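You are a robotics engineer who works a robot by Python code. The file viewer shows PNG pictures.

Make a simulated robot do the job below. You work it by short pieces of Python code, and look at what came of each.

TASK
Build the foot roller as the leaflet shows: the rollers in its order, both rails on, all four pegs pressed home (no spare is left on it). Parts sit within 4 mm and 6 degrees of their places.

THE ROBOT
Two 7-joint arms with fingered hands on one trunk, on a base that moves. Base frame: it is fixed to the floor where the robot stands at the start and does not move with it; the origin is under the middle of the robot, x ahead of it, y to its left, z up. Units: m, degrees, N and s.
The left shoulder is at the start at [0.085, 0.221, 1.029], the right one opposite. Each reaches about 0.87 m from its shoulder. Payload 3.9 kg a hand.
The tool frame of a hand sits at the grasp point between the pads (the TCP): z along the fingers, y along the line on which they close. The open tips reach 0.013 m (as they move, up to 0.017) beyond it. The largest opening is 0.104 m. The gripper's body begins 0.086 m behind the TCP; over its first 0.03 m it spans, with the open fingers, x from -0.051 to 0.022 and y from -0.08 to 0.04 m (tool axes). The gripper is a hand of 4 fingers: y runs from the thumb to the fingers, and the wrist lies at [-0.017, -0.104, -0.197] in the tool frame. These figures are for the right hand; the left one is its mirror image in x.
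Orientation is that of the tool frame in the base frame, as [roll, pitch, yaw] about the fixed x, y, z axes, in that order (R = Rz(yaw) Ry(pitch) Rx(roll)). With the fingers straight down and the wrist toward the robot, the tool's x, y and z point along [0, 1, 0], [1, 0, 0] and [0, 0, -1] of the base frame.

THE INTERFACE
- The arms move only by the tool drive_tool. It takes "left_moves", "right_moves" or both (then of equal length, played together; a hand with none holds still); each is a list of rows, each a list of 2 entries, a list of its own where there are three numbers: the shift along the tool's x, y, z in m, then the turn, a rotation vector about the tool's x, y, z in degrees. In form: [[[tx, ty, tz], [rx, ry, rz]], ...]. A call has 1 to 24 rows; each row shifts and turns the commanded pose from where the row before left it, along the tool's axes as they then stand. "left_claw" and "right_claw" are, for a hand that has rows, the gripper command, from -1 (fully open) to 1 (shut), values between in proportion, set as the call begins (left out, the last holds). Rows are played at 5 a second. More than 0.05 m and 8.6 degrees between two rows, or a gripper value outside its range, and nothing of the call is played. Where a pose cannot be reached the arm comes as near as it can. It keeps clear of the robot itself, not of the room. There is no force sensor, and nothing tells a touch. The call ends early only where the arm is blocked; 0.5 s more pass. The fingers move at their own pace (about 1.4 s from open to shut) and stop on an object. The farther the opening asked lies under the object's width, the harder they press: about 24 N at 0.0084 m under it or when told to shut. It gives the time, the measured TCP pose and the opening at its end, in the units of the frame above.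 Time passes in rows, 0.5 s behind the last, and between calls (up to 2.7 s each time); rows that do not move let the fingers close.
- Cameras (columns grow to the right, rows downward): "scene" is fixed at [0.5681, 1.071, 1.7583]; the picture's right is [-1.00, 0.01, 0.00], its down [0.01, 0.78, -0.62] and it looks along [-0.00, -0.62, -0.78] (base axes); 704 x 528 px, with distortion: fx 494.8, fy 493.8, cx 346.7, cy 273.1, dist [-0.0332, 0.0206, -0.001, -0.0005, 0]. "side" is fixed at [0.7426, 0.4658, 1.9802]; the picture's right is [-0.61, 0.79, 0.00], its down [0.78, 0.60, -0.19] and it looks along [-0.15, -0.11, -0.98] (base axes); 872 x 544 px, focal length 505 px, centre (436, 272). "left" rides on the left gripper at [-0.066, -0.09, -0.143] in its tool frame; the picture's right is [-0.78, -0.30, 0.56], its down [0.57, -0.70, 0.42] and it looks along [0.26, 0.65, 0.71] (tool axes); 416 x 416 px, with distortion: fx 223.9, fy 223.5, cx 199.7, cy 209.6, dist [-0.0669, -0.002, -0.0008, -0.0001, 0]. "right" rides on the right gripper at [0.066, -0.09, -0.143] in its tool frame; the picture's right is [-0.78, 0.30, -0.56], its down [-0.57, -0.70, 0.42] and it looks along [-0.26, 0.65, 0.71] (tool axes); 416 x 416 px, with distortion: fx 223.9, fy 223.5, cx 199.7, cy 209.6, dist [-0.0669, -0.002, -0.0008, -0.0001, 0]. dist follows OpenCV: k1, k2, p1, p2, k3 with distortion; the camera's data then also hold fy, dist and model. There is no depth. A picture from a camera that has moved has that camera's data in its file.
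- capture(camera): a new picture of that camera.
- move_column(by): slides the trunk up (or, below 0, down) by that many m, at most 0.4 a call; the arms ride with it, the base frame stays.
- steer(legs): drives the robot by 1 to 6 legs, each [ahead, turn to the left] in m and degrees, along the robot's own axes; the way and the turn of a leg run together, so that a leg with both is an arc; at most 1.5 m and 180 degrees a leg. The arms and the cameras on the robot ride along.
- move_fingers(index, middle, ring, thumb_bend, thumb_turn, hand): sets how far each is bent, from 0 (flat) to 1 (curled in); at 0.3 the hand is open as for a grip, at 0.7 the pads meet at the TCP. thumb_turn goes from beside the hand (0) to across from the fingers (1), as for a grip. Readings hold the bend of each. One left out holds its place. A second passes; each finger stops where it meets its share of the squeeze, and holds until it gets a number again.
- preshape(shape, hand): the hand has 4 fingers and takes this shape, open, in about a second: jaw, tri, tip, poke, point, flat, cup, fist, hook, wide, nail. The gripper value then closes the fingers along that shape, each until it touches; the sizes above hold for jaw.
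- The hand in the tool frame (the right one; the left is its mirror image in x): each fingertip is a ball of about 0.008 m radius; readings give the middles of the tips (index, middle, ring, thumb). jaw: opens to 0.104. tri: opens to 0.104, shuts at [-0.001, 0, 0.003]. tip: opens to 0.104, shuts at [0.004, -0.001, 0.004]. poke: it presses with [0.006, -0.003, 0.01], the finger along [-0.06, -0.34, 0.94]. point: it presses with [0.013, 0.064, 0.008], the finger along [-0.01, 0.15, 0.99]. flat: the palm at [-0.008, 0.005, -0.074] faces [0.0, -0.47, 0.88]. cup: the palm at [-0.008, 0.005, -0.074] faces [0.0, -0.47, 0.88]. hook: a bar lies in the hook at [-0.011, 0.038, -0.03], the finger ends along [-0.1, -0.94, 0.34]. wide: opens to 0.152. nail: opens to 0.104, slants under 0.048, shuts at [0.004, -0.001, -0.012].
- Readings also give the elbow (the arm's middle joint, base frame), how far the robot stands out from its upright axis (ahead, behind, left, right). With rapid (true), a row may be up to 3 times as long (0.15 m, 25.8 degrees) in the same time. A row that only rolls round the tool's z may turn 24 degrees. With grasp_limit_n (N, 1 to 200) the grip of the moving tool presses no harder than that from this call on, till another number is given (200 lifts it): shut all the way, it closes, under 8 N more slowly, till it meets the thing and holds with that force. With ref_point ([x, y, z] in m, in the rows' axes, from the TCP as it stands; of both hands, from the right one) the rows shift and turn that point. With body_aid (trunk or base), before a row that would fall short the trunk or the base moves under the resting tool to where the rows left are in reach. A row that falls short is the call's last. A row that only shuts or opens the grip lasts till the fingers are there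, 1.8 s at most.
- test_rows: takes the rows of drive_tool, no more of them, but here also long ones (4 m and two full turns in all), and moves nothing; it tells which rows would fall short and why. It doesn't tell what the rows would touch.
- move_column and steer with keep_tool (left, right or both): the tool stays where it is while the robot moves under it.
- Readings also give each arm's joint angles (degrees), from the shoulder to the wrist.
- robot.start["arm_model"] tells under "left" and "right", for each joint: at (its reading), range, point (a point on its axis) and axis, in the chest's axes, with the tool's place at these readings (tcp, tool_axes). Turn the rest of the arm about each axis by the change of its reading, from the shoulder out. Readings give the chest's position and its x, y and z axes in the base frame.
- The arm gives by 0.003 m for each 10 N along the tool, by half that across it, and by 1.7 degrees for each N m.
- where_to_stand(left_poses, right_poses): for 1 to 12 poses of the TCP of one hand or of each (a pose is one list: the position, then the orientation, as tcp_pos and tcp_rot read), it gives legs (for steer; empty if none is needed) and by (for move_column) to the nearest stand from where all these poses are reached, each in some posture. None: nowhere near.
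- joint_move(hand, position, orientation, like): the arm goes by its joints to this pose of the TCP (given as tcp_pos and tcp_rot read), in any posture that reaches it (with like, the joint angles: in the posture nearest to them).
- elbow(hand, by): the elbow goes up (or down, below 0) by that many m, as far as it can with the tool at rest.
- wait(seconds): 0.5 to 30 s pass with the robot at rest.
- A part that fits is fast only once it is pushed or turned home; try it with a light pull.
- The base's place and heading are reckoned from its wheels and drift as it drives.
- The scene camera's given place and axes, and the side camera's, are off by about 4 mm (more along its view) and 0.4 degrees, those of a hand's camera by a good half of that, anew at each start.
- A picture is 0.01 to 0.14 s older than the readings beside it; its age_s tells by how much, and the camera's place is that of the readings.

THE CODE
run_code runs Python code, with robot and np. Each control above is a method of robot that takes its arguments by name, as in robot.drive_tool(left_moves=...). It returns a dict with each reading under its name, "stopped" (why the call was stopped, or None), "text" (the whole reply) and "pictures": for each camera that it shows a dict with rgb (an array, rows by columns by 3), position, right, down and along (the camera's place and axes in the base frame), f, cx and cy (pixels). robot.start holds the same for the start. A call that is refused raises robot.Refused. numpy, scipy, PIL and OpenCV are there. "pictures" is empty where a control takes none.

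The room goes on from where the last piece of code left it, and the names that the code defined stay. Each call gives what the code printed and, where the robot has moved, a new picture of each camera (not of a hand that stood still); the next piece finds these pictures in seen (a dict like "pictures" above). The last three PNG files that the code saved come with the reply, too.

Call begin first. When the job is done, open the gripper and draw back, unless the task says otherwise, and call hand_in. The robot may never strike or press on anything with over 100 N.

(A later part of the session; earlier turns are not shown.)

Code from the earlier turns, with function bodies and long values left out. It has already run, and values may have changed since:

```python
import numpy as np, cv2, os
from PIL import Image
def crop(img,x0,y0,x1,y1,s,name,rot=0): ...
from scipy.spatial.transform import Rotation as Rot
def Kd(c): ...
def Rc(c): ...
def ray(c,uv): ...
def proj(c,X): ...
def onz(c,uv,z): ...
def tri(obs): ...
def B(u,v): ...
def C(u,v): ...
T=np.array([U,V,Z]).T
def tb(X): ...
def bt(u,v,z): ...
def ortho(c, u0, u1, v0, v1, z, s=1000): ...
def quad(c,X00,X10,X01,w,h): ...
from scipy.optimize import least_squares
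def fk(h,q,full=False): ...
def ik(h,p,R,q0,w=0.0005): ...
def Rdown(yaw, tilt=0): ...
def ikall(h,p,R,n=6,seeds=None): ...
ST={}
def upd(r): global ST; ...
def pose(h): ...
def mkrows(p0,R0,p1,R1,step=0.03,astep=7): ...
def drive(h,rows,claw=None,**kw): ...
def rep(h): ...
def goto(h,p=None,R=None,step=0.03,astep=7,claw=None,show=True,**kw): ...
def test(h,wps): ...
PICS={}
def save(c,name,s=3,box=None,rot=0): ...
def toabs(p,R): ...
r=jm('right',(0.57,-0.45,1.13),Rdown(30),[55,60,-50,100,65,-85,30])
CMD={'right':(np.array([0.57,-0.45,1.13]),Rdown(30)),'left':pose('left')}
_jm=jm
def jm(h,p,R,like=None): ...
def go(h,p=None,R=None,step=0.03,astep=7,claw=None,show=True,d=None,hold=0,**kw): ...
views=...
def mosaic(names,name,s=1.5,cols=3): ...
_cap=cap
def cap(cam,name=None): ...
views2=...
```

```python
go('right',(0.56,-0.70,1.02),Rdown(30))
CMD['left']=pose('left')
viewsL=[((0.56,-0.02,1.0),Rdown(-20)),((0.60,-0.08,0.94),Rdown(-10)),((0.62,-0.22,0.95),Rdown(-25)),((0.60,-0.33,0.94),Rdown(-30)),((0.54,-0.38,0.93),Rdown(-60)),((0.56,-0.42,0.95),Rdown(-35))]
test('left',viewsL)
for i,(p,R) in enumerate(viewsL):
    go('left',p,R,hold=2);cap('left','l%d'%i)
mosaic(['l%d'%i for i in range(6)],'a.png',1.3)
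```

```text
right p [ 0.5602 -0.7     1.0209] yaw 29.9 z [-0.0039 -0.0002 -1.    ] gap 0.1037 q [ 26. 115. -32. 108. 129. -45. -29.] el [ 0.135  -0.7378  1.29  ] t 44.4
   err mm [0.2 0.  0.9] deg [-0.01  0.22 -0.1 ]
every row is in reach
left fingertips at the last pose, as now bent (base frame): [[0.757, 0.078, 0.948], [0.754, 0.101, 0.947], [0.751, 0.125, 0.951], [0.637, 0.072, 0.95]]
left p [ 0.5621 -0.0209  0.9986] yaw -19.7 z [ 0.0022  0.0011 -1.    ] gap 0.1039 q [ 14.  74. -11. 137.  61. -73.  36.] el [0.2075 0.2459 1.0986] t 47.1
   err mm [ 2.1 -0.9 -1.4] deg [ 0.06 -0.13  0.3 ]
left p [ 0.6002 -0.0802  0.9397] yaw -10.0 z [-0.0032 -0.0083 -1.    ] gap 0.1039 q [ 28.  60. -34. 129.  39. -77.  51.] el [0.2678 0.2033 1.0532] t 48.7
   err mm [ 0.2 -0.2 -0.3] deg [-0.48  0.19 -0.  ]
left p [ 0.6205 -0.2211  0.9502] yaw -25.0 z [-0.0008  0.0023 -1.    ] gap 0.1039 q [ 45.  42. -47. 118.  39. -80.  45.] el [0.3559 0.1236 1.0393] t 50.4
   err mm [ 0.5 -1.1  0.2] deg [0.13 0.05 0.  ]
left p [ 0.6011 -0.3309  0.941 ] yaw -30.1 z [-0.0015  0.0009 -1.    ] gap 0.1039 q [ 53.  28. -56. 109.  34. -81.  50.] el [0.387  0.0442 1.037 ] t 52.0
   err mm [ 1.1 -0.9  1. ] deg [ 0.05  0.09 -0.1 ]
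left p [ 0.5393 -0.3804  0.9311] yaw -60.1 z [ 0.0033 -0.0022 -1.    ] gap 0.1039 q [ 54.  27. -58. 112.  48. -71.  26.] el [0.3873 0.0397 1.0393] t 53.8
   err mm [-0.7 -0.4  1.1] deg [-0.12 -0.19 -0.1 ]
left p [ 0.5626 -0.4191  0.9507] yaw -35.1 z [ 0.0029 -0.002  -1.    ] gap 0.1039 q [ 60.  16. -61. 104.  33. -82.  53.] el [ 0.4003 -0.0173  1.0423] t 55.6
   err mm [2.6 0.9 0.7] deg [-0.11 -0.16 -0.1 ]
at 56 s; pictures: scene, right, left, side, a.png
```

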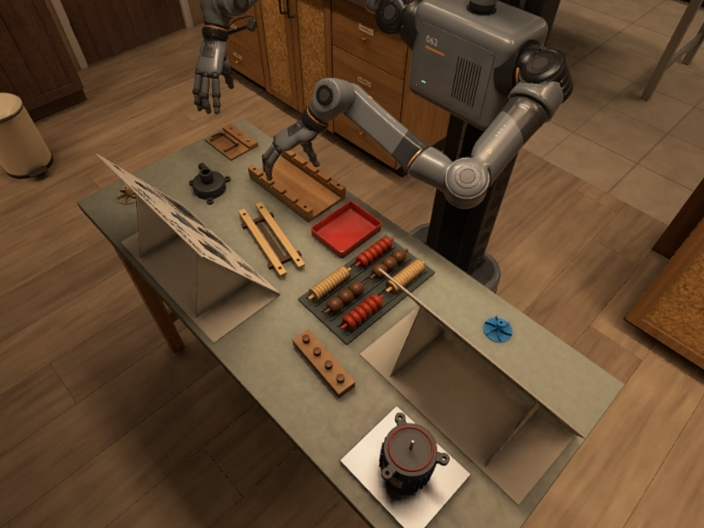

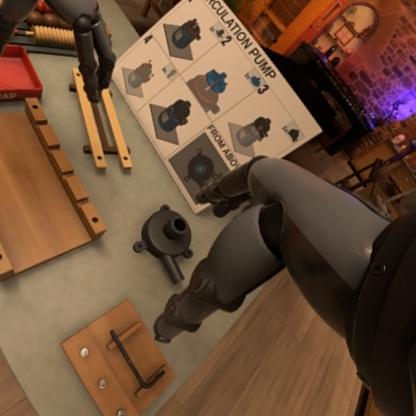

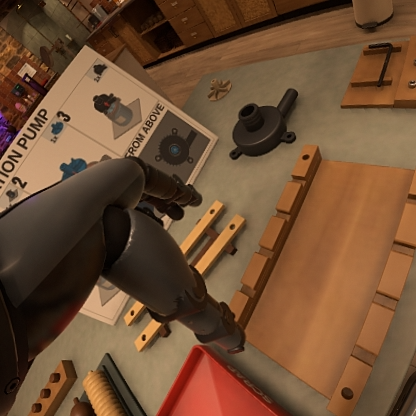

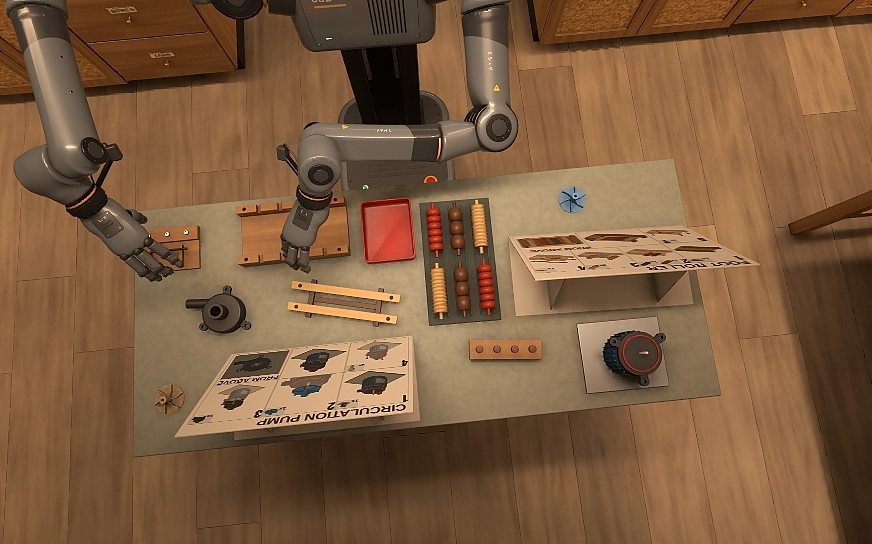

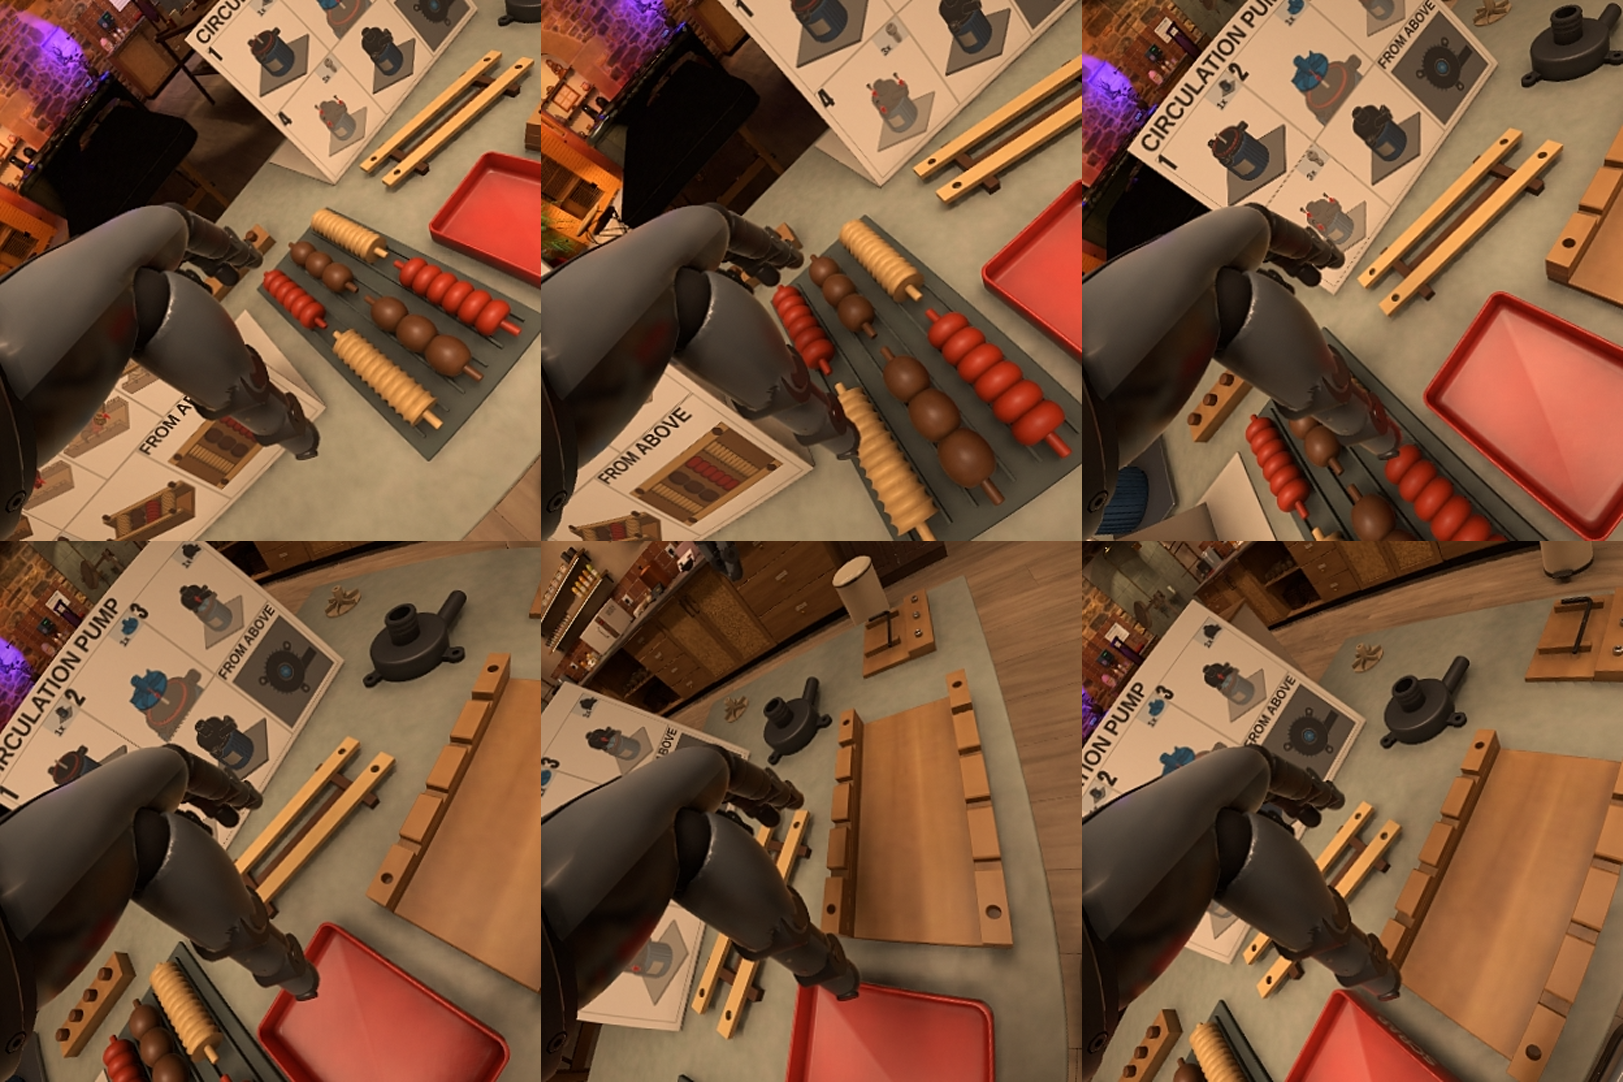

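```python
def mpose(c):
    h=c['cam'];s=c['st']
    return T.T@np.array(s[h+'_tcp_pos']),T.T@Rot.from_euler('xyz',s[h+'_tcp_rot'],degrees=True).as_matrix()
MN={}
for h,pre in(('right','r'),('left','l')):
    ts=[];Rs=[]
    for n,c in PICS.items():
        if c['cam']==h:
            p,R=mpose(c);ts.append(R.T@(T.T@c['position']-p));Rs.append(R.T@T.T@Rc(c))
    MN[h]=(np.mean(ts,0),Rot.from_matrix(Rs).mean().as_matrix());print(h,MN[h][0],np.std(ts,0),np.degrees((Rot.from_matrix(Rs)*Rot.from_matrix(MN[h][1]).inv()).magnitude()).max())
MC={'right':np.zeros(6),'left':np.zeros(6)}
def mk(c,p,R):
    d={k:c[k] for k in('f','fy','cx','cy','dist','rgb') if k in c}
    d.update(position=p,right=R[:,0],down=R[:,1],along=R[:,2]);return d
def hcam(c,ps=None,mc=None):
    h=c['cam'];p,R=ps if ps is not None else c.get('fit',c.get('cmd'))
    m=MC[h] if mc is None else mc
    return mk(c,p+R@(MN[h][0]+m[:3]),R@MN[h][1]@Rot.from_rotvec(m[3:]).as_matrix())
def fcam(c,m=np.zeros(6)):
    return mk(c,T.T@c['position']+m[:3],T.T@Rc(c)@Rot.from_rotvec(m[3:]).as_matrix())
def patch(cam,ctr,half=0.012,s=4000,ax=None):
    n=int(2*half*s);g=(np.arange(n)-(n-1)/2)/s
    a,b=np.meshgrid(g,g)
    e1,e2=ax or (np.array([0,-1.,0]),np.array([-1.,0,0]))
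    X=np.array(ctr)+a[...,None]*e1+b[...,None]*e2
    p=proj(cam,X.reshape(-1,3)).astype(np.float32).reshape(n,n,2)
    Y=(X.reshape(-1,3)-cam['position'])@Rc(cam)
    bad=((Y[:,2]<0.02)|(np.hypot(Y[:,0],Y[:,1])>1.7*Y[:,2])).reshape(n,n);p[bad]=-10
    return cv2.remap(cam['rgb'],p[...,0],p[...,1],cv2.INTER_CUBIC),X
H={'fNR':[0.4559,-0.5812,0.856],'fFR':[0.5754,-0.5809,0.856],'fFL':[0.572,-0.3686,0.856],'fNL':[0.4525,-0.369,0.856],
'aR':[0.6431,-0.4679,0.83],'aL':[0.6908,-0.2611,0.83],'bR':[0.6909,-0.4792,0.83],'bL':[0.7388,-0.2729,0.83]}
H={k:np.array(v) for k,v in H.items()}
names=['r%d'%i for i in range(11)]+['l%d'%i for i in range(6)]
rows=[]
for k in H:
    rows.append(np.hstack([patch(hcam(PICS[n]),H[k],0.02,2200)[0] for n in names]))
Image.fromarray(np.vstack(rows)).save('a.png')
```

```text
right [ 0.067  -0.0906 -0.1437] [0.0011 0.0008 0.0008] 0.26841738226677775
left [-0.0664 -0.0903 -0.1427] [0.0008 0.0005 0.0011] 0.31819346809050203
at 56 s; pictures: a.png
```

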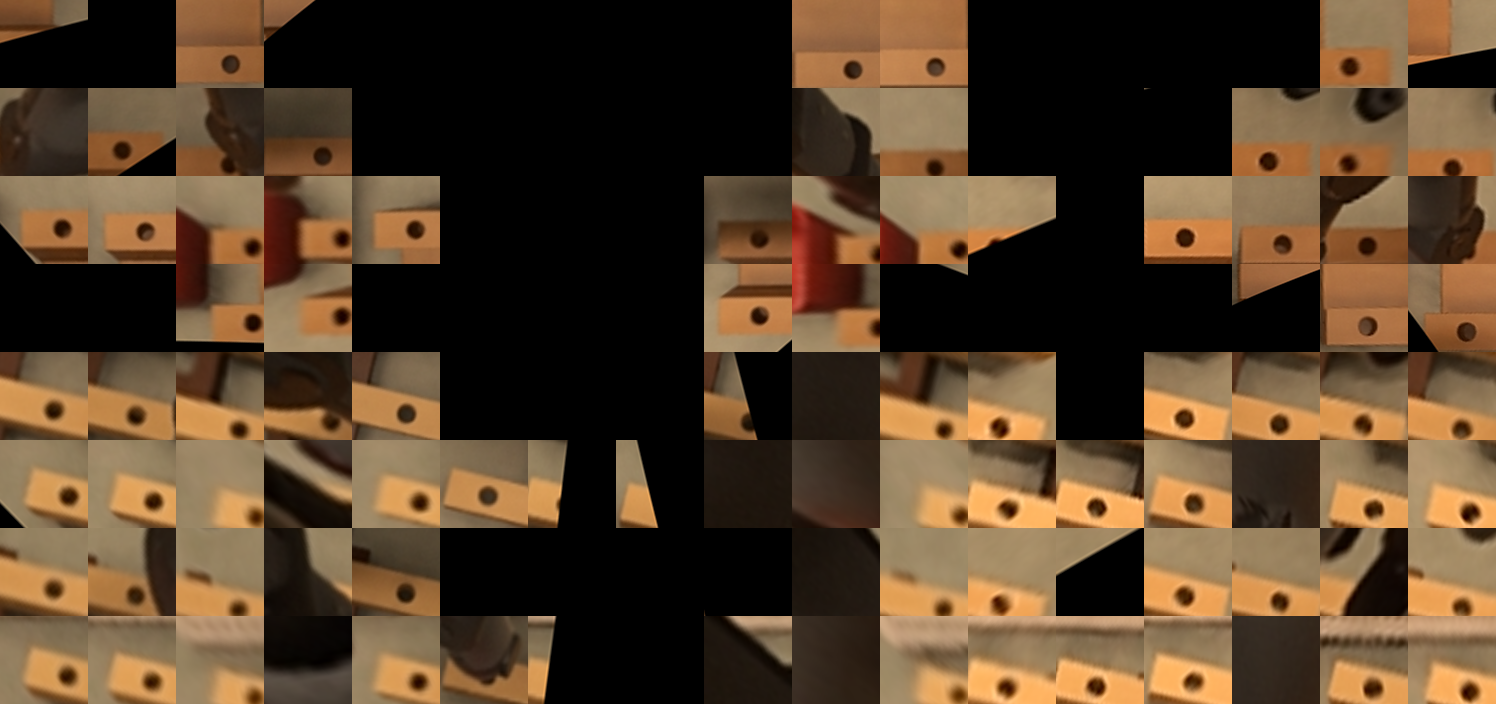

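```python
for h in('right','left'):
    ts=[];Rs=[]
    for n in names:
        c=PICS[n]
        if c['cam']==h:
            p,R=c['cmd'];ts.append(R.T@(T.T@c['position']-p));Rs.append(R.T@T.T@Rc(c))
    Rm=Rot.from_matrix(Rs).mean()
    print(h,np.mean(ts,0),np.std(ts,0));print(np.c_[(np.array(ts)-np.mean(ts,0))*1000,np.degrees((Rot.from_matrix(Rs)*Rm.inv()).as_rotvec())]);print(Rm.as_matrix().T)
for n in names:
    s=PICS[n]['st'];print(n,s['chest position'],s['robot x, y, heading'],s['trunk travel left (down, up)'])
```

```text
right [ 0.0665 -0.0914 -0.1434] [0.0016 0.0012 0.001 ]
[[-2.0766 -1.3099  0.4091  0.0021  0.172   0.0129]
 [-1.2731 -1.0204 -0.1909 -0.0073  0.0815 -0.0097]
 [ 0.417  -0.6548 -1.6909 -0.0012 -0.1431  0.0097]
 [ 2.1281  1.4437  0.3091  0.0459 -0.1451  0.062 ]
 [ 0.8618  1.016   1.7091  0.0686 -0.1784  0.2787]
 [-1.3499  2.0605  1.0091  0.0285  0.186  -0.1082]
 [ 0.5039  0.2815  0.3091  0.0403  0.018  -0.0586]
 [ 0.9886  0.296  -0.4909 -0.2405 -0.1104 -0.0876]
 [ 2.7229 -1.5847  0.8091  0.0533 -0.0464  0.0279]
 [-0.9449 -1.0939 -0.5909 -0.2301  0.0514 -0.1625]
 [-1.9778  0.5661 -1.5909  0.2404  0.1145  0.0354]]
[[-0.7754  0.2968 -0.5574]
 [-0.5732 -0.7011  0.4241]
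 [-0.2649  0.6483  0.7138]]
left [-0.0661 -0.0894 -0.1431] [0.001  0.001  0.0014]
[[-0.6713  0.5346  2.4333 -0.0625  0.0149 -0.1922]
 [ 1.1325 -0.8338  1.2333  0.0556 -0.3216 -0.0291]
 [-1.5421  0.3732 -1.5667  0.1095  0.1366  0.1259]
 [-0.28    1.1923 -0.2667  0.1162  0.1487  0.0362]
 [ 0.1421 -1.6878 -1.0667 -0.1012  0.0205  0.0719]
 [ 1.2188  0.4214 -0.7667 -0.1177  0.001  -0.0127]]
[[-0.7755 -0.2968  0.5572]
 [ 0.5735 -0.7003  0.4251]
 [ 0.264   0.6493  0.7133]]
r0 [0.2075, -0.1401, 1.17] [0.2076, -0.1404, 42.4] [-0.625, 0.315]
r1 [0.2076, -0.1406, 1.1701] [0.2076, -0.1405, 42.4] [-0.625, 0.315]
r2 [0.2076, -0.1399, 1.173] [0.2076, -0.1404, 42.4] [-0.625, 0.315]
r3 [0.2082, -0.1406, 1.1724] [0.2076, -0.1404, 42.4] [-0.625, 0.315]
r4 [0.2084, -0.1406, 1.1718] [0.2076, -0.1405, 42.4] [-0.625, 0.315]
r5 [0.2071, -0.1404, 1.1726] [0.2076, -0.1404, 42.4] [-0.625, 0.315]
r6 [0.2073, -0.1406, 1.1727] [0.2076, -0.1404, 42.4] [-0.625, 0.315]
r7 [0.2071, -0.1406, 1.173] [0.2076, -0.1404, 42.4] [-0.625, 0.315]
r8 [0.2077, -0.1398, 1.1734] [0.2076, -0.1404, 42.4] [-0.625, 0.315]
r9 [0.2084, -0.1397, 1.1731] [0.2076, -0.1404, 42.4] [-0.625, 0.315]
r10 [0.2086, -0.1395, 1.1731] [0.2076, -0.1404, 42.4] [-0.625, 0.315]
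l0 [0.2086, -0.1395, 1.1731] [0.2076, -0.1404, 42.4] [-0.625, 0.315]
l1 [0.2085, -0.1394, 1.1731] [0.2076, -0.1404, 42.4] [-0.625, 0.315]
l2 [0.2087, -0.1396, 1.1731] [0.2076, -0.1404, 42.4] [-0.625, 0.315]
l3 [0.208, -0.1403, 1.1714] [0.2076, -0.1404, 42.4] [-0.625, 0.315]
l4 [0.2078, -0.1401, 1.1714] [0.2076, -0.1404, 42.4] [-0.625, 0.315]
l5 [0.2081, -0.1403, 1.1718] [0.2076, -0.1404, 42.4] [-0.625, 0.315]
at 56 s; pictures: none, as the robot has not moved
```

```python
from scipy import ndimage as ndi
def findhole(cam,ctr,search=0.014,r=0.0042,s=5000,ret=False):
    half=search+0.009
    im,X=patch(cam,ctr,half,s);g=im[...,0].astype(float)+0.5*im[...,1];g=np.log(g+15)
    n=g.shape[0];k=int(0.0075*s);yy,xx=np.mgrid[-k:k+1,-k:k+1];rr=np.hypot(xx,yy)/s
    inn=(rr<r*0.8);out=(rr>r*1.25)&(rr<r*1.65)
    mi=cv2.filter2D(g,-1,inn/inn.sum());mo=cv2.filter2D(g,-1,out/out.sum());so=np.sqrt(np.maximum(cv2.filter2D(g*g,-1,out/out.sum())-mo**2,0))
    sc=mo-mi-2*so;m=int(0.009*s);sc[:m]=sc[-m:]=-9;sc[:,:m]=sc[:,-m:]=-9
    cy,cx=np.unravel_index(np.argmax(sc),sc.shape);q=sc.max()
    if q<0.22: return None
    gl=ndi.gaussian_filter(im[...,0].astype(float)+0.5*im[...,1],1.0)
    cx=float(cx);cy=float(cy)
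    for it in range(3):
        an=np.linspace(0,2*np.pi,48,endpoint=False);rs=np.arange(0.55*r*s,1.45*r*s,0.25)
        pr=ndi.map_coordinates(gl,[cy+np.outer(np.sin(an),rs),cx+np.outer(np.cos(an),rs)],order=1)
        d=np.maximum(np.gradient(pr,axis=1),0)**3;re=(d*rs).sum(1)/(d.sum(1)+1e-9)
        A=np.c_[np.ones(48),np.cos(an),np.sin(an)];so=np.linalg.lstsq(A,re,rcond=None)[0]
        cx+=so[1];cy+=so[2];res=np.std(re-A@so)/s
    Xc=np.array([ndi.map_coordinates(X[...,i],[[cy],[cx]],order=1)[0] for i in range(3)])
    uv=proj(cam,Xc)[0]
    if min(uv)<6 or uv[0]>cam['rgb'].shape[1]-7 or uv[1]>cam['rgb'].shape[0]-7: return None
    return dict(uv=uv,X=Xc,r=so[0]/s,res=res,q=q)
def pcam(c,m=None):
    m=MC[c['cam']] if m is None else m
    R=T.T@Rc(c);return mk(c,T.T@c['position']+R@m[:3],R@Rot.from_rotvec(m[3:]).as_matrix())
OBS=[]
for k in H:
    H0=H[k]+[-0.008,-0.003,0.006]*np.array([1,1,0])
    for n in names:
        f=findhole(pcam(PICS[n]),H0)
        if f and f['res']<0.0004: OBS.append((n,k,f['uv']))
    ob=[(pcam(PICS[n]),uv) for n,kk,uv in OBS if kk==k]
    X,e=tri(ob);print(k,X,[n for n,kk,uv in OBS if kk==k],np.round(np.array(e)*1000,1));H[k]=X
```

```text
fNR [ 0.446  -0.5889  0.8454] ['r2', 'r9', 'r10', 'l4'] [0.2 1.1 1.3 0.5]
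fFR [ 0.5671 -0.588   0.8452] ['r1', 'r3', 'r10', 'l3', 'l4', 'l5'] [2.4 1.4 1.2 0.9 0.9 1.3]
fFL [ 0.5666 -0.3742  0.8437] ['r0', 'r1', 'r2', 'r3', 'r4', 'r8', 'r9', 'r10', 'l2', 'l3', 'l4'] [3.1 1.7 1.3 1.4 1.  2.9 2.7 1.8 1.5 0.5 2.5]
fNL [ 0.4443 -0.373   0.8419] ['r2', 'r3', 'r8', 'r9', 'l4', 'l5'] [1.4 0.4 0.6 1.1 0.7 0.7]
aR [ 0.6372 -0.4745  0.8206] ['r0', 'r1', 'r2', 'r4', 'r10', 'l0', 'l2', 'l3', 'l4', 'l5'] [1.5 0.6 2.  1.2 1.5 1.4 1.8 0.3 1.9 0.5]
aL [ 0.6888 -0.2651  0.8194] ['r0', 'r1', 'r2', 'r4', 'r5', 'l0', 'l1', 'l2', 'l4', 'l5'] [3.1 1.9 2.7 1.9 2.7 0.9 1.3 1.8 3.4 2.5]
bR [ 0.685  -0.4862  0.8208] ['r0', 'r1', 'r2', 'r4', 'r10', 'l0', 'l2', 'l3', 'l5'] [1.1 1.  1.8 1.4 1.5 0.9 1.9 0.8 1.2]
bL [ 0.7366 -0.2774  0.82  ] ['r0', 'r1', 'r2', 'r4', 'l0', 'l1', 'l2', 'l4', 'l5'] [2.8 1.6 2.6 1.8 0.7 0.9 2.1 3.6 2.5]
at 56 s; pictures: none, as the robot has not moved
```

```python
MN={'right':(np.array([0.0665,-0.0905,-0.1435]),MN['right'][1]),'left':(np.array([-0.0665,-0.0905,-0.1435]),MN['left'][1])}
def ppose(c):
    h=c['cam'];R=T.T@Rc(c)@MN[h][1].T;return T.T@c['position']-R@MN[h][0],R
def avgpose(ps):
    return np.mean([p for p,R in ps],0),Rot.from_matrix([R for p,R in ps]).mean().as_matrix()
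SRC={'pic':ppose,'cmd':lambda c:c['cmd'],'meas':mpose,'pm':lambda c:avgpose([ppose(c),mpose(c)]),'all':lambda c:avgpose([ppose(c),mpose(c),c['cmd']])}
keys=list(H)
def ba(src,free=False,sp=0.001,sr=0.15):
    base={n:SRC[src](PICS[n]) for n in names}
    def unpack(x):
        mc={'right':x[:6],'left':x[6:12]};Xs=dict(zip(keys,x[12:12+3*len(keys)].reshape(-1,3)))
        d=x[12+3*len(keys):].reshape(-1,6) if free else np.zeros((len(names),6))
        ps={n:(base[n][0]+d[i,:3],Rot.from_rotvec(d[i,3:]).as_matrix()@base[n][1]) for i,n in enumerate(names)}
        return mc,Xs,d,ps
    def f(x):
        mc,Xs,d,ps=unpack(x);cams={n:hcam(PICS[n],ps[n],mc[PICS[n]['cam']]) for n in names}
        r=np.concatenate([proj(cams[n],Xs[k])[0]-uv for n,k,uv in OBS])
        sg=0.2 if free else 0.8
        pr=np.r_[x[0:3]/0.003,x[3:6]/0.005,x[6:9]/0.003,x[9:12]/0.005]
        if free: pr=np.r_[pr,(d/np.r_[[sp]*3,[np.radians(sr)]*3]).ravel()]
        return np.r_[r/sg,pr]
    x0=np.r_[np.zeros(12),np.concatenate([H[k] for k in keys]),np.zeros(6*len(names) if free else 0)]
    s=least_squares(f,x0,x_scale=0.001);mc,Xs,d,ps=unpack(s.x)
    print(src,'rms px',np.sqrt(np.mean(s.fun[:2*len(OBS)]**2))*(0.2 if free else 0.8),'cost',2*s.cost,{h:np.r_[m[:3]*1000,np.degrees(m[3:])].round(2) for h,m in mc.items()})
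    return mc,Xs,d,ps
for s_ in SRC: o=ba(s_)
o=ba('all',True)
for k in keys: print(k,o[1][k])
for n in names:
    p,R=o[3][n];c=PICS[n]
    print(n,*[np.r_[(q[0]-p)*1000,np.degrees(Rot.from_matrix(q[1]@R.T).as_rotvec())].round(1) for q in(ppose(c),mpose(c),c['cmd'])])
```

```text
pic rms px 0.4983784005219331 cost 55.191847550533836 {'right': array([-0.01, -2.86, -2.95, -0.18,  0.11,  0.08]), 'left': array([-0.44,  1.51,  3.11,  0.21,  0.15, -0.07])}
cmd rms px 0.6379271401371551 cost 89.96771763840977 {'right': array([-0.54, -4.04, -3.04, -0.13,  0.23,  0.13]), 'left': array([ 0.04,  2.07,  3.04,  0.34, -0.11,  0.15])}
meas rms px 0.5017076750655844 cost 58.23291100259582 {'right': array([ 0.53, -1.82, -3.18, -0.31,  0.26,  0.05]), 'left': array([ 1.77,  2.48,  2.88,  0.23,  0.27, -0.03])}
pm rms px 0.3507249843637432 cost 30.524629782640066 {'right': array([ 0.26, -2.34, -2.99, -0.24,  0.19,  0.07]), 'left': array([ 0.67,  2.  ,  3.06,  0.22,  0.21, -0.05])}
all rms px 0.32189192798668687 cost 26.599460249900005 {'right': array([-0.01, -2.91, -3.01, -0.21,  0.2 ,  0.09]), 'left': array([0.47, 2.04, 3.04, 0.26, 0.11, 0.01])}
all rms px 0.05324404059432206 cost 22.59059973960754 {'right': array([-0.26, -3.02, -3.12, -0.15,  0.11,  0.05]), 'left': array([ 0.47,  1.99,  3.15,  0.17,  0.09, -0.03])}
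fNR [ 0.4456 -0.5911  0.8423]
fFR [ 0.5678 -0.5908  0.8424]
fFL [ 0.5674 -0.3745  0.8428]
fNL [ 0.4453 -0.3746  0.8424]
aR [ 0.6378 -0.4758  0.8189]
aL [ 0.6888 -0.2664  0.8194]
bR [ 0.6863 -0.4876  0.819 ]
bL [ 0.7371 -0.2783  0.8194]
r0 [ 0.  -0.8 -0.7 -0.  -0.1 -0.1] [ 0.2  0.4  0.1  0.1 -0.1  0.1] [ 2.2  1.  -0.  -0.1 -0.1 -0.1]
r1 [-0.9 -1.4 -0.3  0.  -0.  -0.1] [ 0.8 -1.   0.6 -0.1  0.  -0. ] [ 0.4  0.3 -0.4  0.  -0.  -0.1]
r2 [-1.3 -0.6  0.5 -0.1 -0.   0.1] [-0.5  0.5 -0.2  0.1  0.1 -0. ] [-0.3  0.6 -1.3  0.1  0.1  0.1]
r3 [-0.2  0.4  0.6  0.  -0.1 -0. ] [ 0.3 -0.3  0.4 -0.  -0.1 -0. ] [ 1.3 -0.1  0.8  0.1  0.1 -0. ]
r4 [-0.3 -0.8 -0.2 -0.1 -0.1 -0.1] [-0.4 -0.5 -0.3 -0.1  0.  -0. ] [-0.3 -0.5  1.4  0.   0.2  0.2]
r5 [ 0.6  0.6 -0.4  0.   0.1  0.1] [ 0.7 -0.3 -0.3 -0.  -0.   0. ] [-0.7 -0.1  0.9 -0.  -0.  -0.1]
r6 [-0.7  0.  -0.3 -0.1 -0.1  0. ] [ 0.7 -0.4  0.2  0.   0.1  0. ] [-0.   0.4  0.1  0.  -0.  -0.1]
r7 [-0.5  0.1  0.7  0.1 -0.   0.1] [ 0.3  0.  -0.5  0.1 -0.1 -0. ] [ 0.2 -0.1 -0.3 -0.2  0.2 -0. ]
r8 [-1.7 -0.6 -0.8 -0.  -0.1  0.1] [ 1.  -1.5 -0.7  0.  -0.1  0.2] [0.7 1.9 0.  0.  0.1 0.1]
r9 [-0.5  0.7  0.8  0.1  0.   0.1] [ 1.6 -0.5 -0.5  0.  -0.   0. ] [-1.   2.  -0.1 -0.1  0.1 -0.1]
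r10 [-0.1 -0.8  0.4 -0.   0.1 -0. ] [-0.4  0.2 -0.7 -0.1  0.1 -0.1] [-0.1  1.3 -0.7  0.  -0.2 -0. ]
l0 [ 0.3  0.2 -1.2 -0.  -0.  -0. ] [ 0.7 -0.1 -0.   0.1 -0.   0.1] [-1.4  0.7  1.4 -0.   0.1 -0.2]
l1 [-0.1  0.9 -1.5 -0.  -0.  -0. ] [-0.2  0.   0.1 -0.2  0.1 -0. ] [-0.5  0.2  0.4  0.3 -0.1 -0. ]
l2 [ 1.2 -1.2  1.   0.  -0.  -0.1] [ 0.7 -0.7 -0.   0.   0.   0.1] [ 0.3  0.4 -0.2 -0.1 -0.   0.1]
l3 [ 0.5 -0.3 -0.   0.  -0.   0. ] [-0.4 -0.4  1.  -0.1  0.1  0. ] [-1.6  0.4 -0.  -0.1 -0.   0.1]
l4 [ 0.5  0.4  0.2  0.  -0.1  0. ] [-0.4 -0.4  0.3 -0.  -0.1  0.1] [ 0.2  0.1 -0.8  0.1  0.   0.2]
l5 [ 0.5 -0.2  0.4 -0.  -0.  -0. ] [ 0.6  0.5  0.4 -0.  -0.1 -0.1] [-2.1 -0.4 -0.3  0.1  0.1 -0. ]
at 56 s; pictures: none, as the robot has not moved
```

```python
MC=o[0];H=o[1];HF={k:v.copy() for k,v in H.items()}
for n in names: PICS[n]['fit']=o[3][n]
def view(cam,u0,u1,v0,v1,z,s=4000,grid=0.01):
    # top view at height z: up=+u, left=+v ; pixel (x,y) -> v=v1-x/s, u=u1-y/s
    us=u1-np.arange(int(round((u1-u0)*s)))/s;vs=v1-np.arange(int(round((v1-v0)*s)))/s
    vv,uu=np.meshgrid(vs,us);X=np.stack([uu,vv,np.full_like(uu,z)],-1).reshape(-1,3)
    p=proj(cam,X).astype(np.float32).reshape(len(us),len(vs),2)
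    Y=(X-cam['position'])@Rc(cam);p[((Y[:,2]<0.02)|(np.hypot(Y[:,0],Y[:,1])>1.7*Y[:,2])).reshape(p.shape[:2])]=-10
    im=cv2.remap(cam['rgb'],p[...,0],p[...,1],cv2.INTER_CUBIC)
    if grid:
        for v in np.arange(np.ceil(v0/grid)*grid,v1,grid):
            x=int(round((v1-v)*s));cv2.line(im,(x,0),(x,6),(0,255,255),1)
            if int(round(v/grid))%2==0: cv2.putText(im,'%d'%round(v*1000),(x-14,18),0,0.38,(0,255,255),1)
        for u in np.arange(np.ceil(u0/grid)*grid,u1,grid):
            y=int(round((u1-u)*s));cv2.line(im,(0,y),(6,y),(0,255,255),1)
            if int(round(u/grid))%2==0: cv2.putText(im,'%d'%round(u*1000),(8,y+4),0,0.38,(0,255,255),1)
    return im
def out(im,n): Image.fromarray(im).save(n)
out(np.vstack([view(hcam(PICS[n]),0.42,0.59,-0.62,-0.34,0.8425) for n in('r2','l5')]),'a.png')
out(np.hstack([view(hcam(PICS[n]),0.45,0.77,-0.20,0.0,0.82,3000) for n in('l0','l1','r6')]),'b.png')
```

```text
at 56 s; pictures: a.png, b.png
```

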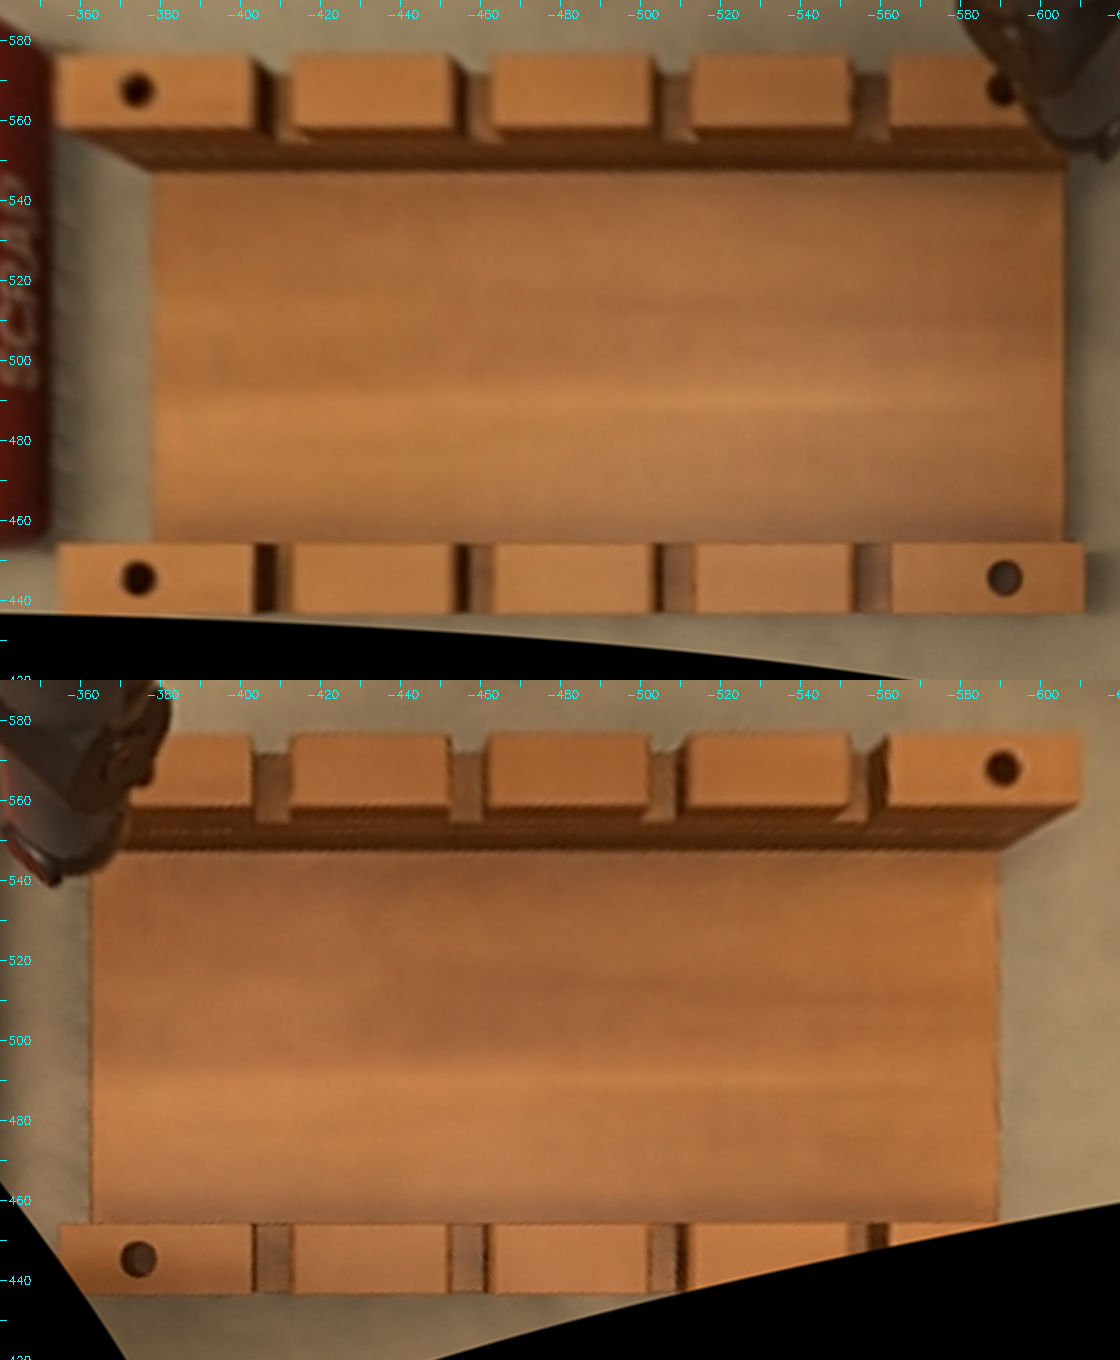

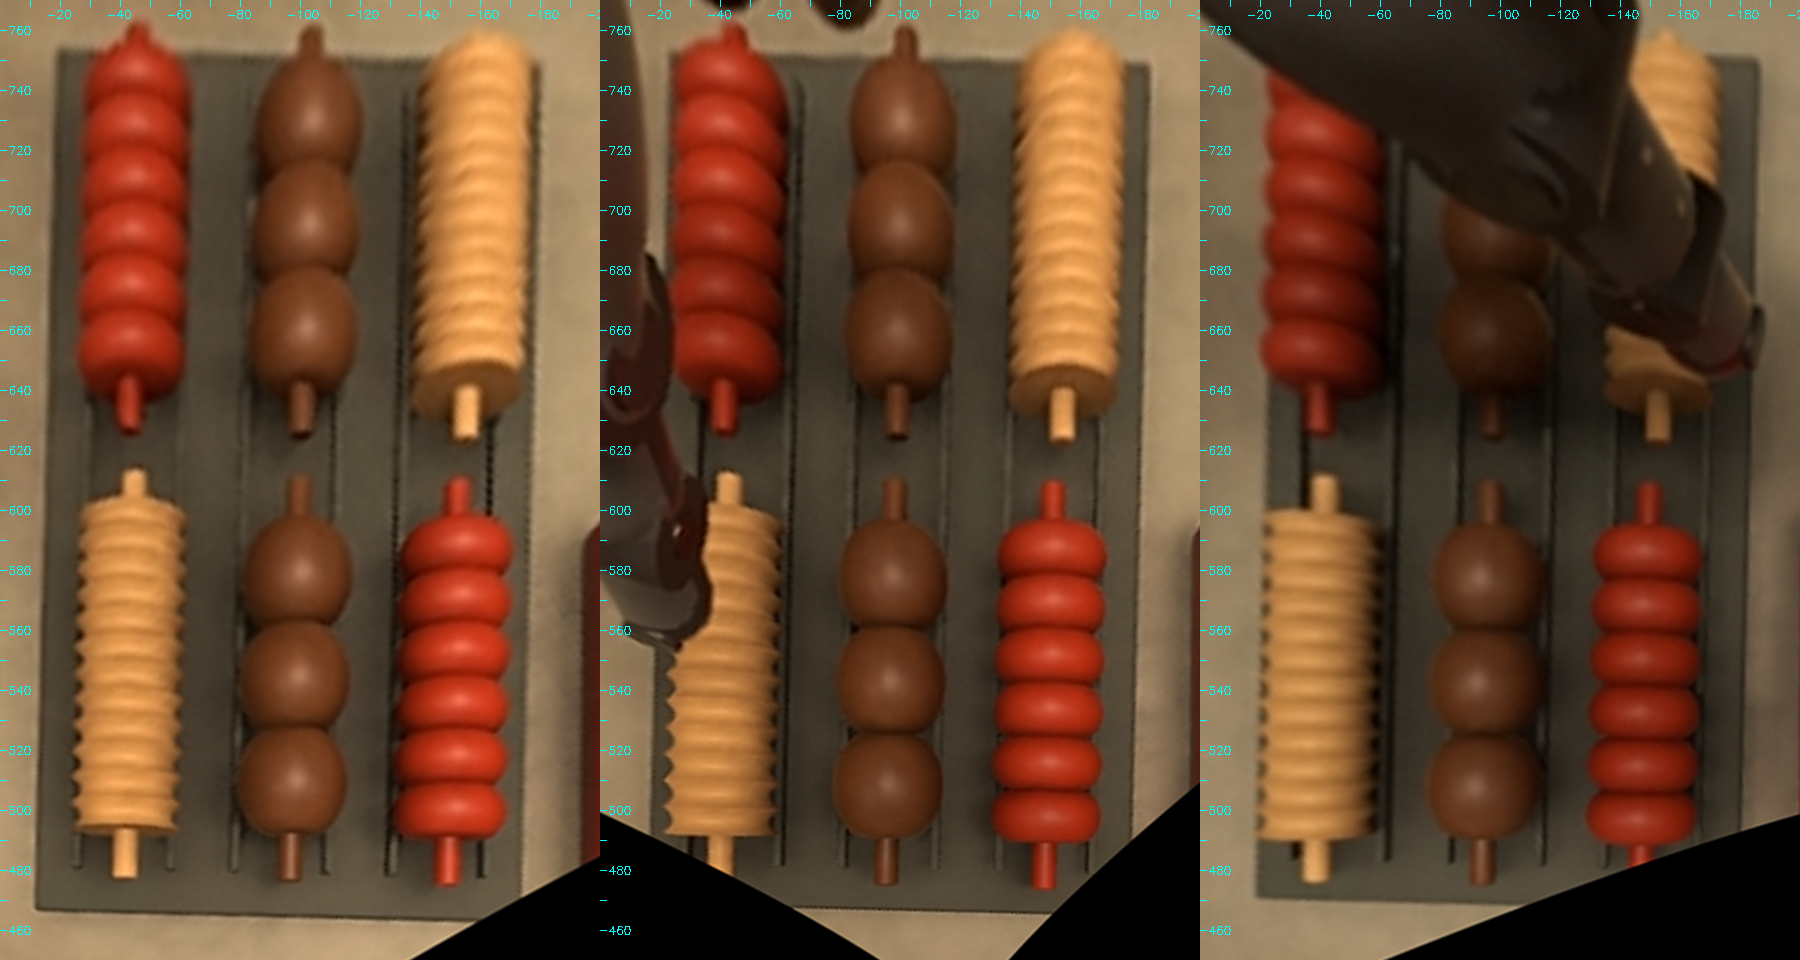

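```python
def sweep(ns,ctr,half,zs,s=4000):
    best=[]
    for z in zs:
        ims=[patch(hcam(PICS[n]),[ctr[0],ctr[1],z],half,s)[0].astype(float) for n in ns]
        g=[ (lambda a:(a-a.mean())/a.std())(np.log(i[...,0]+10)) for i in ims]
        best.append(np.mean([np.mean(g[i]*g[j]) for i in range(len(g)) for j in range(i)]))
    return zs[int(np.argmax(best))],max(best)
zs=np.arange(0.79,0.84,0.0005)
for nm,ns,ct in [('tanN far end',['l0','r6','r7'],(0.609,-0.043)),('brownN far',['l0','l1','r6','r7'],(0.608,-0.098)),('redN far',['l0','l1','r6','r7'],(0.607,-0.151)),('brownN near',['l0','l1','r6','r7'],(0.480,-0.095)),('tanF near',['l0','l1','r6','r5'],(0.627,-0.154))]:
    print(nm,sweep(ns,ct,0.009,zs))
print('leaflet corner',sweep(['l0','r6','r7'],(0.565,0.025),0.015,zs))
print('pump leaflet corner',sweep(['l0','l1','r1','r0','r2'],(0.775,-0.226),0.015,zs))
print('mat corner',sweep(['l0','r6','r7'],(0.470,-0.018),0.012,zs))
out(np.hstack([view(hcam(PICS[n]),0.45,0.77,-0.19,-0.01,0.823,3000) for n in('l0','r6','r7')]),'b.png')
# inner face of far wall (u=0.5587)
ims=[patch(hcam(PICS[n]),[0.5587,-0.483,0.83],0.06,6000,ax=(np.array([0,-1.,0]),np.array([0,0,-1.])))[0][180:580] for n in('r0','r10','l5','l4')]
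out(np.vstack([np.hstack(ims[:2]),np.hstack(ims[2:])]),'a.png')
```

```text
tanN far end (np.float64(0.826999999999996), np.float64(0.7772076689004437))
brownN far (np.float64(0.8244999999999962), np.float64(0.6745065111168397))
redN far (np.float64(0.8254999999999961), np.float64(0.9076109153618065))
brownN near (np.float64(0.826999999999996), np.float64(0.75810999837953))
tanF near (np.float64(0.8274999999999959), np.float64(0.9258028866159834))
leaflet corner (np.float64(0.8129999999999975), np.float64(0.7450992393101004))
pump leaflet corner (np.float64(0.8109999999999977), np.float64(0.8177383165683161))
mat corner (np.float64(0.8169999999999971), np.float64(0.6895511568388212))
at 56 s; pictures: b.png, a.png
```

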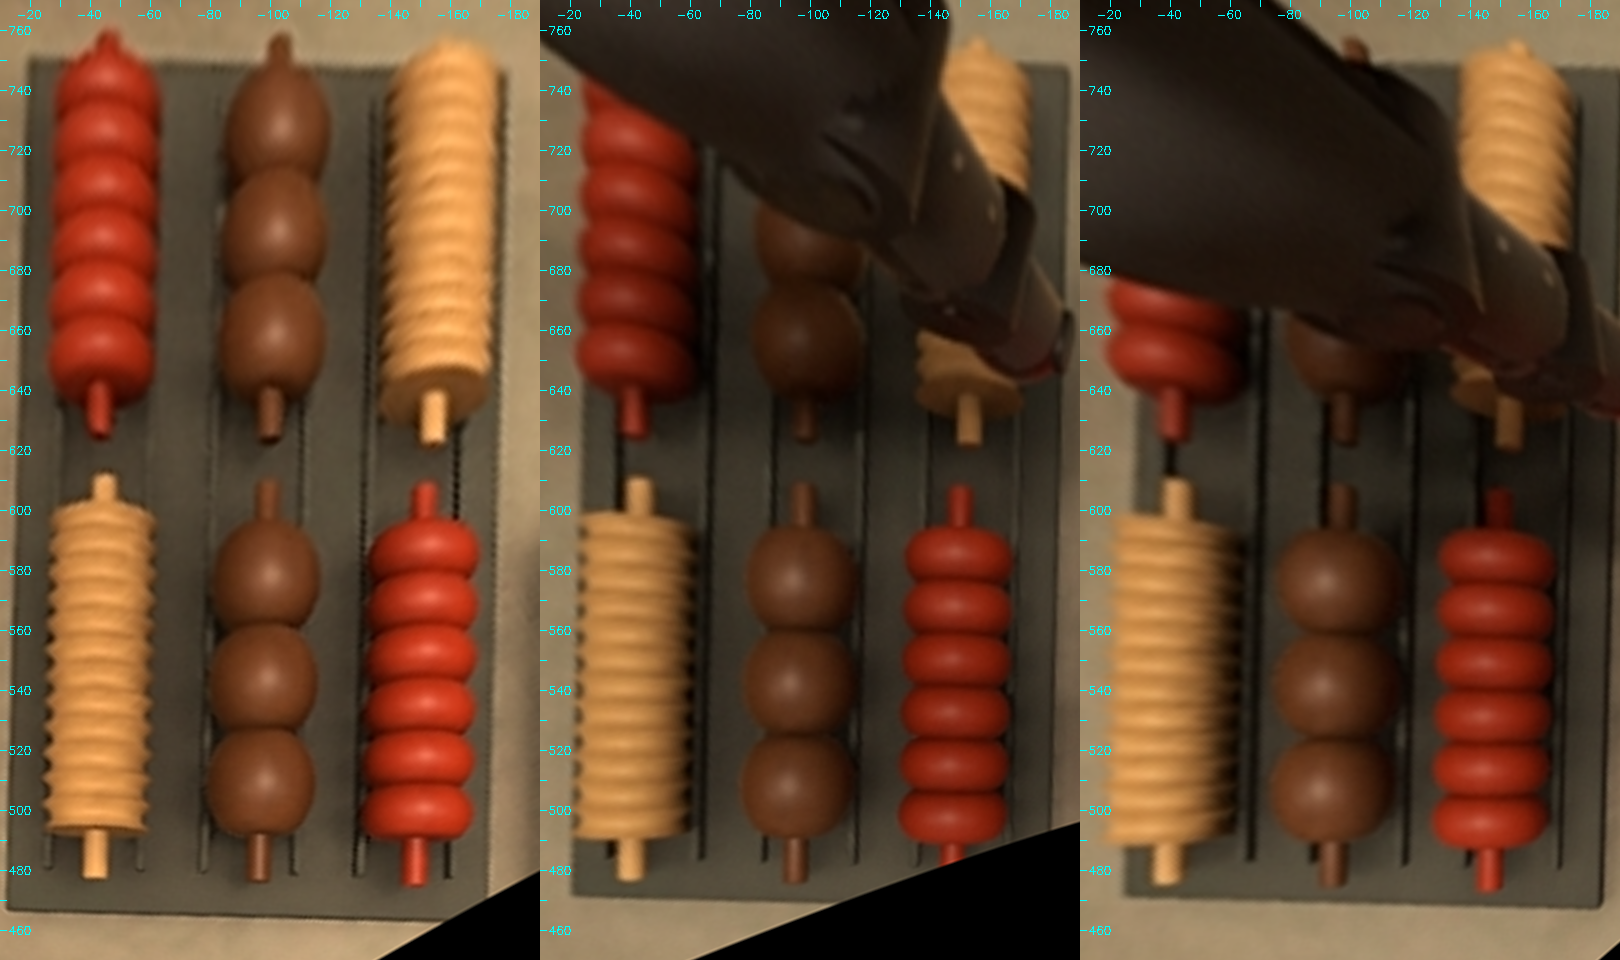

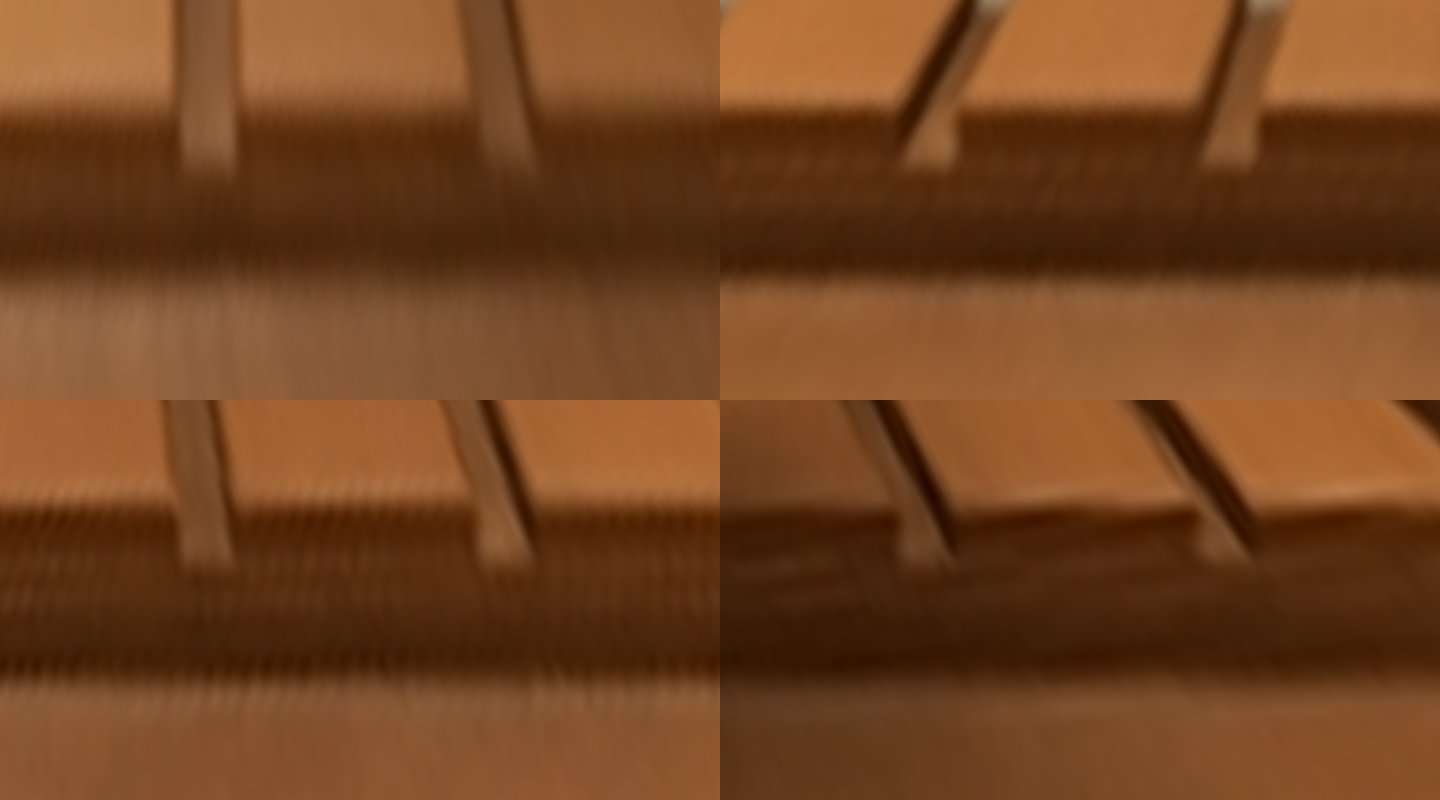

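```python
def gapv(g): return float(np.clip(1-2*g/0.104,-1,1))
def grip(h,g=None,claw=None,n=1,**kw):
    r=drive(h,[[[0,0,0],[0,0,0]]]*n,gapv(g) if claw is None else claw,**kw)
    print('gap',ST[h+'_finger_gap'],'tips',np.round(np.array(ST[h+'_fingertips'])*1000,1).tolist(),'bend',ST[h+'_bend']);return r
go('left',(0.60,-0.30,0.93),Rdown(-70))
go('right',(0.54,-0.46,1.02),Rdown(0))
for g in(0.06,0.04):
    grip('right',g)
c=cap('left','hand40');save(c,'a.png',3)
c=cap('right','rhand40');save(c,'b.png',2.5)
```

```text
left p [ 0.6017 -0.2997  0.9314] yaw -70.1 z [-0.0005 -0.0039 -1.    ] gap 0.1039 q [ 53.  37. -51. 106.  67. -67.  -0.] el [0.3817 0.0871 1.0566] t 57.1
   err mm [1.7 0.3 1.4] deg [-0.22  0.03 -0.1 ]
right p [ 0.543  -0.4596  1.0202] yaw 0.0 z [ 0.0035 -0.0017 -1.    ] gap 0.1037 q [ 33.  84. -29. 143.  57. -77.  67.] el [ 0.2146 -0.7466  1.1644] t 59.3
   err mm [3.  0.4 0.2] deg [-0.1 -0.2  0. ]
gap 0.0617 tips [[10.7, 36.6, 3.1], [-10.7, 36.9, 4.0], [-32.7, 38.0, 0.3], [0.2, -38.4, 2.5]] bend [0.47, 0.47, 0.47, 0.46, 0.99]
gap 0.0394 tips [[8.5, 26.8, 4.0], [-11.2, 27.9, 3.7], [-32.2, 28.3, -0.4], [-0.1, -27.3, 3.2]] bend [0.56, 0.55, 0.55, 0.55, 1.0]
at 63 s; pictures: scene, right, left, side, a.png, b.png
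```

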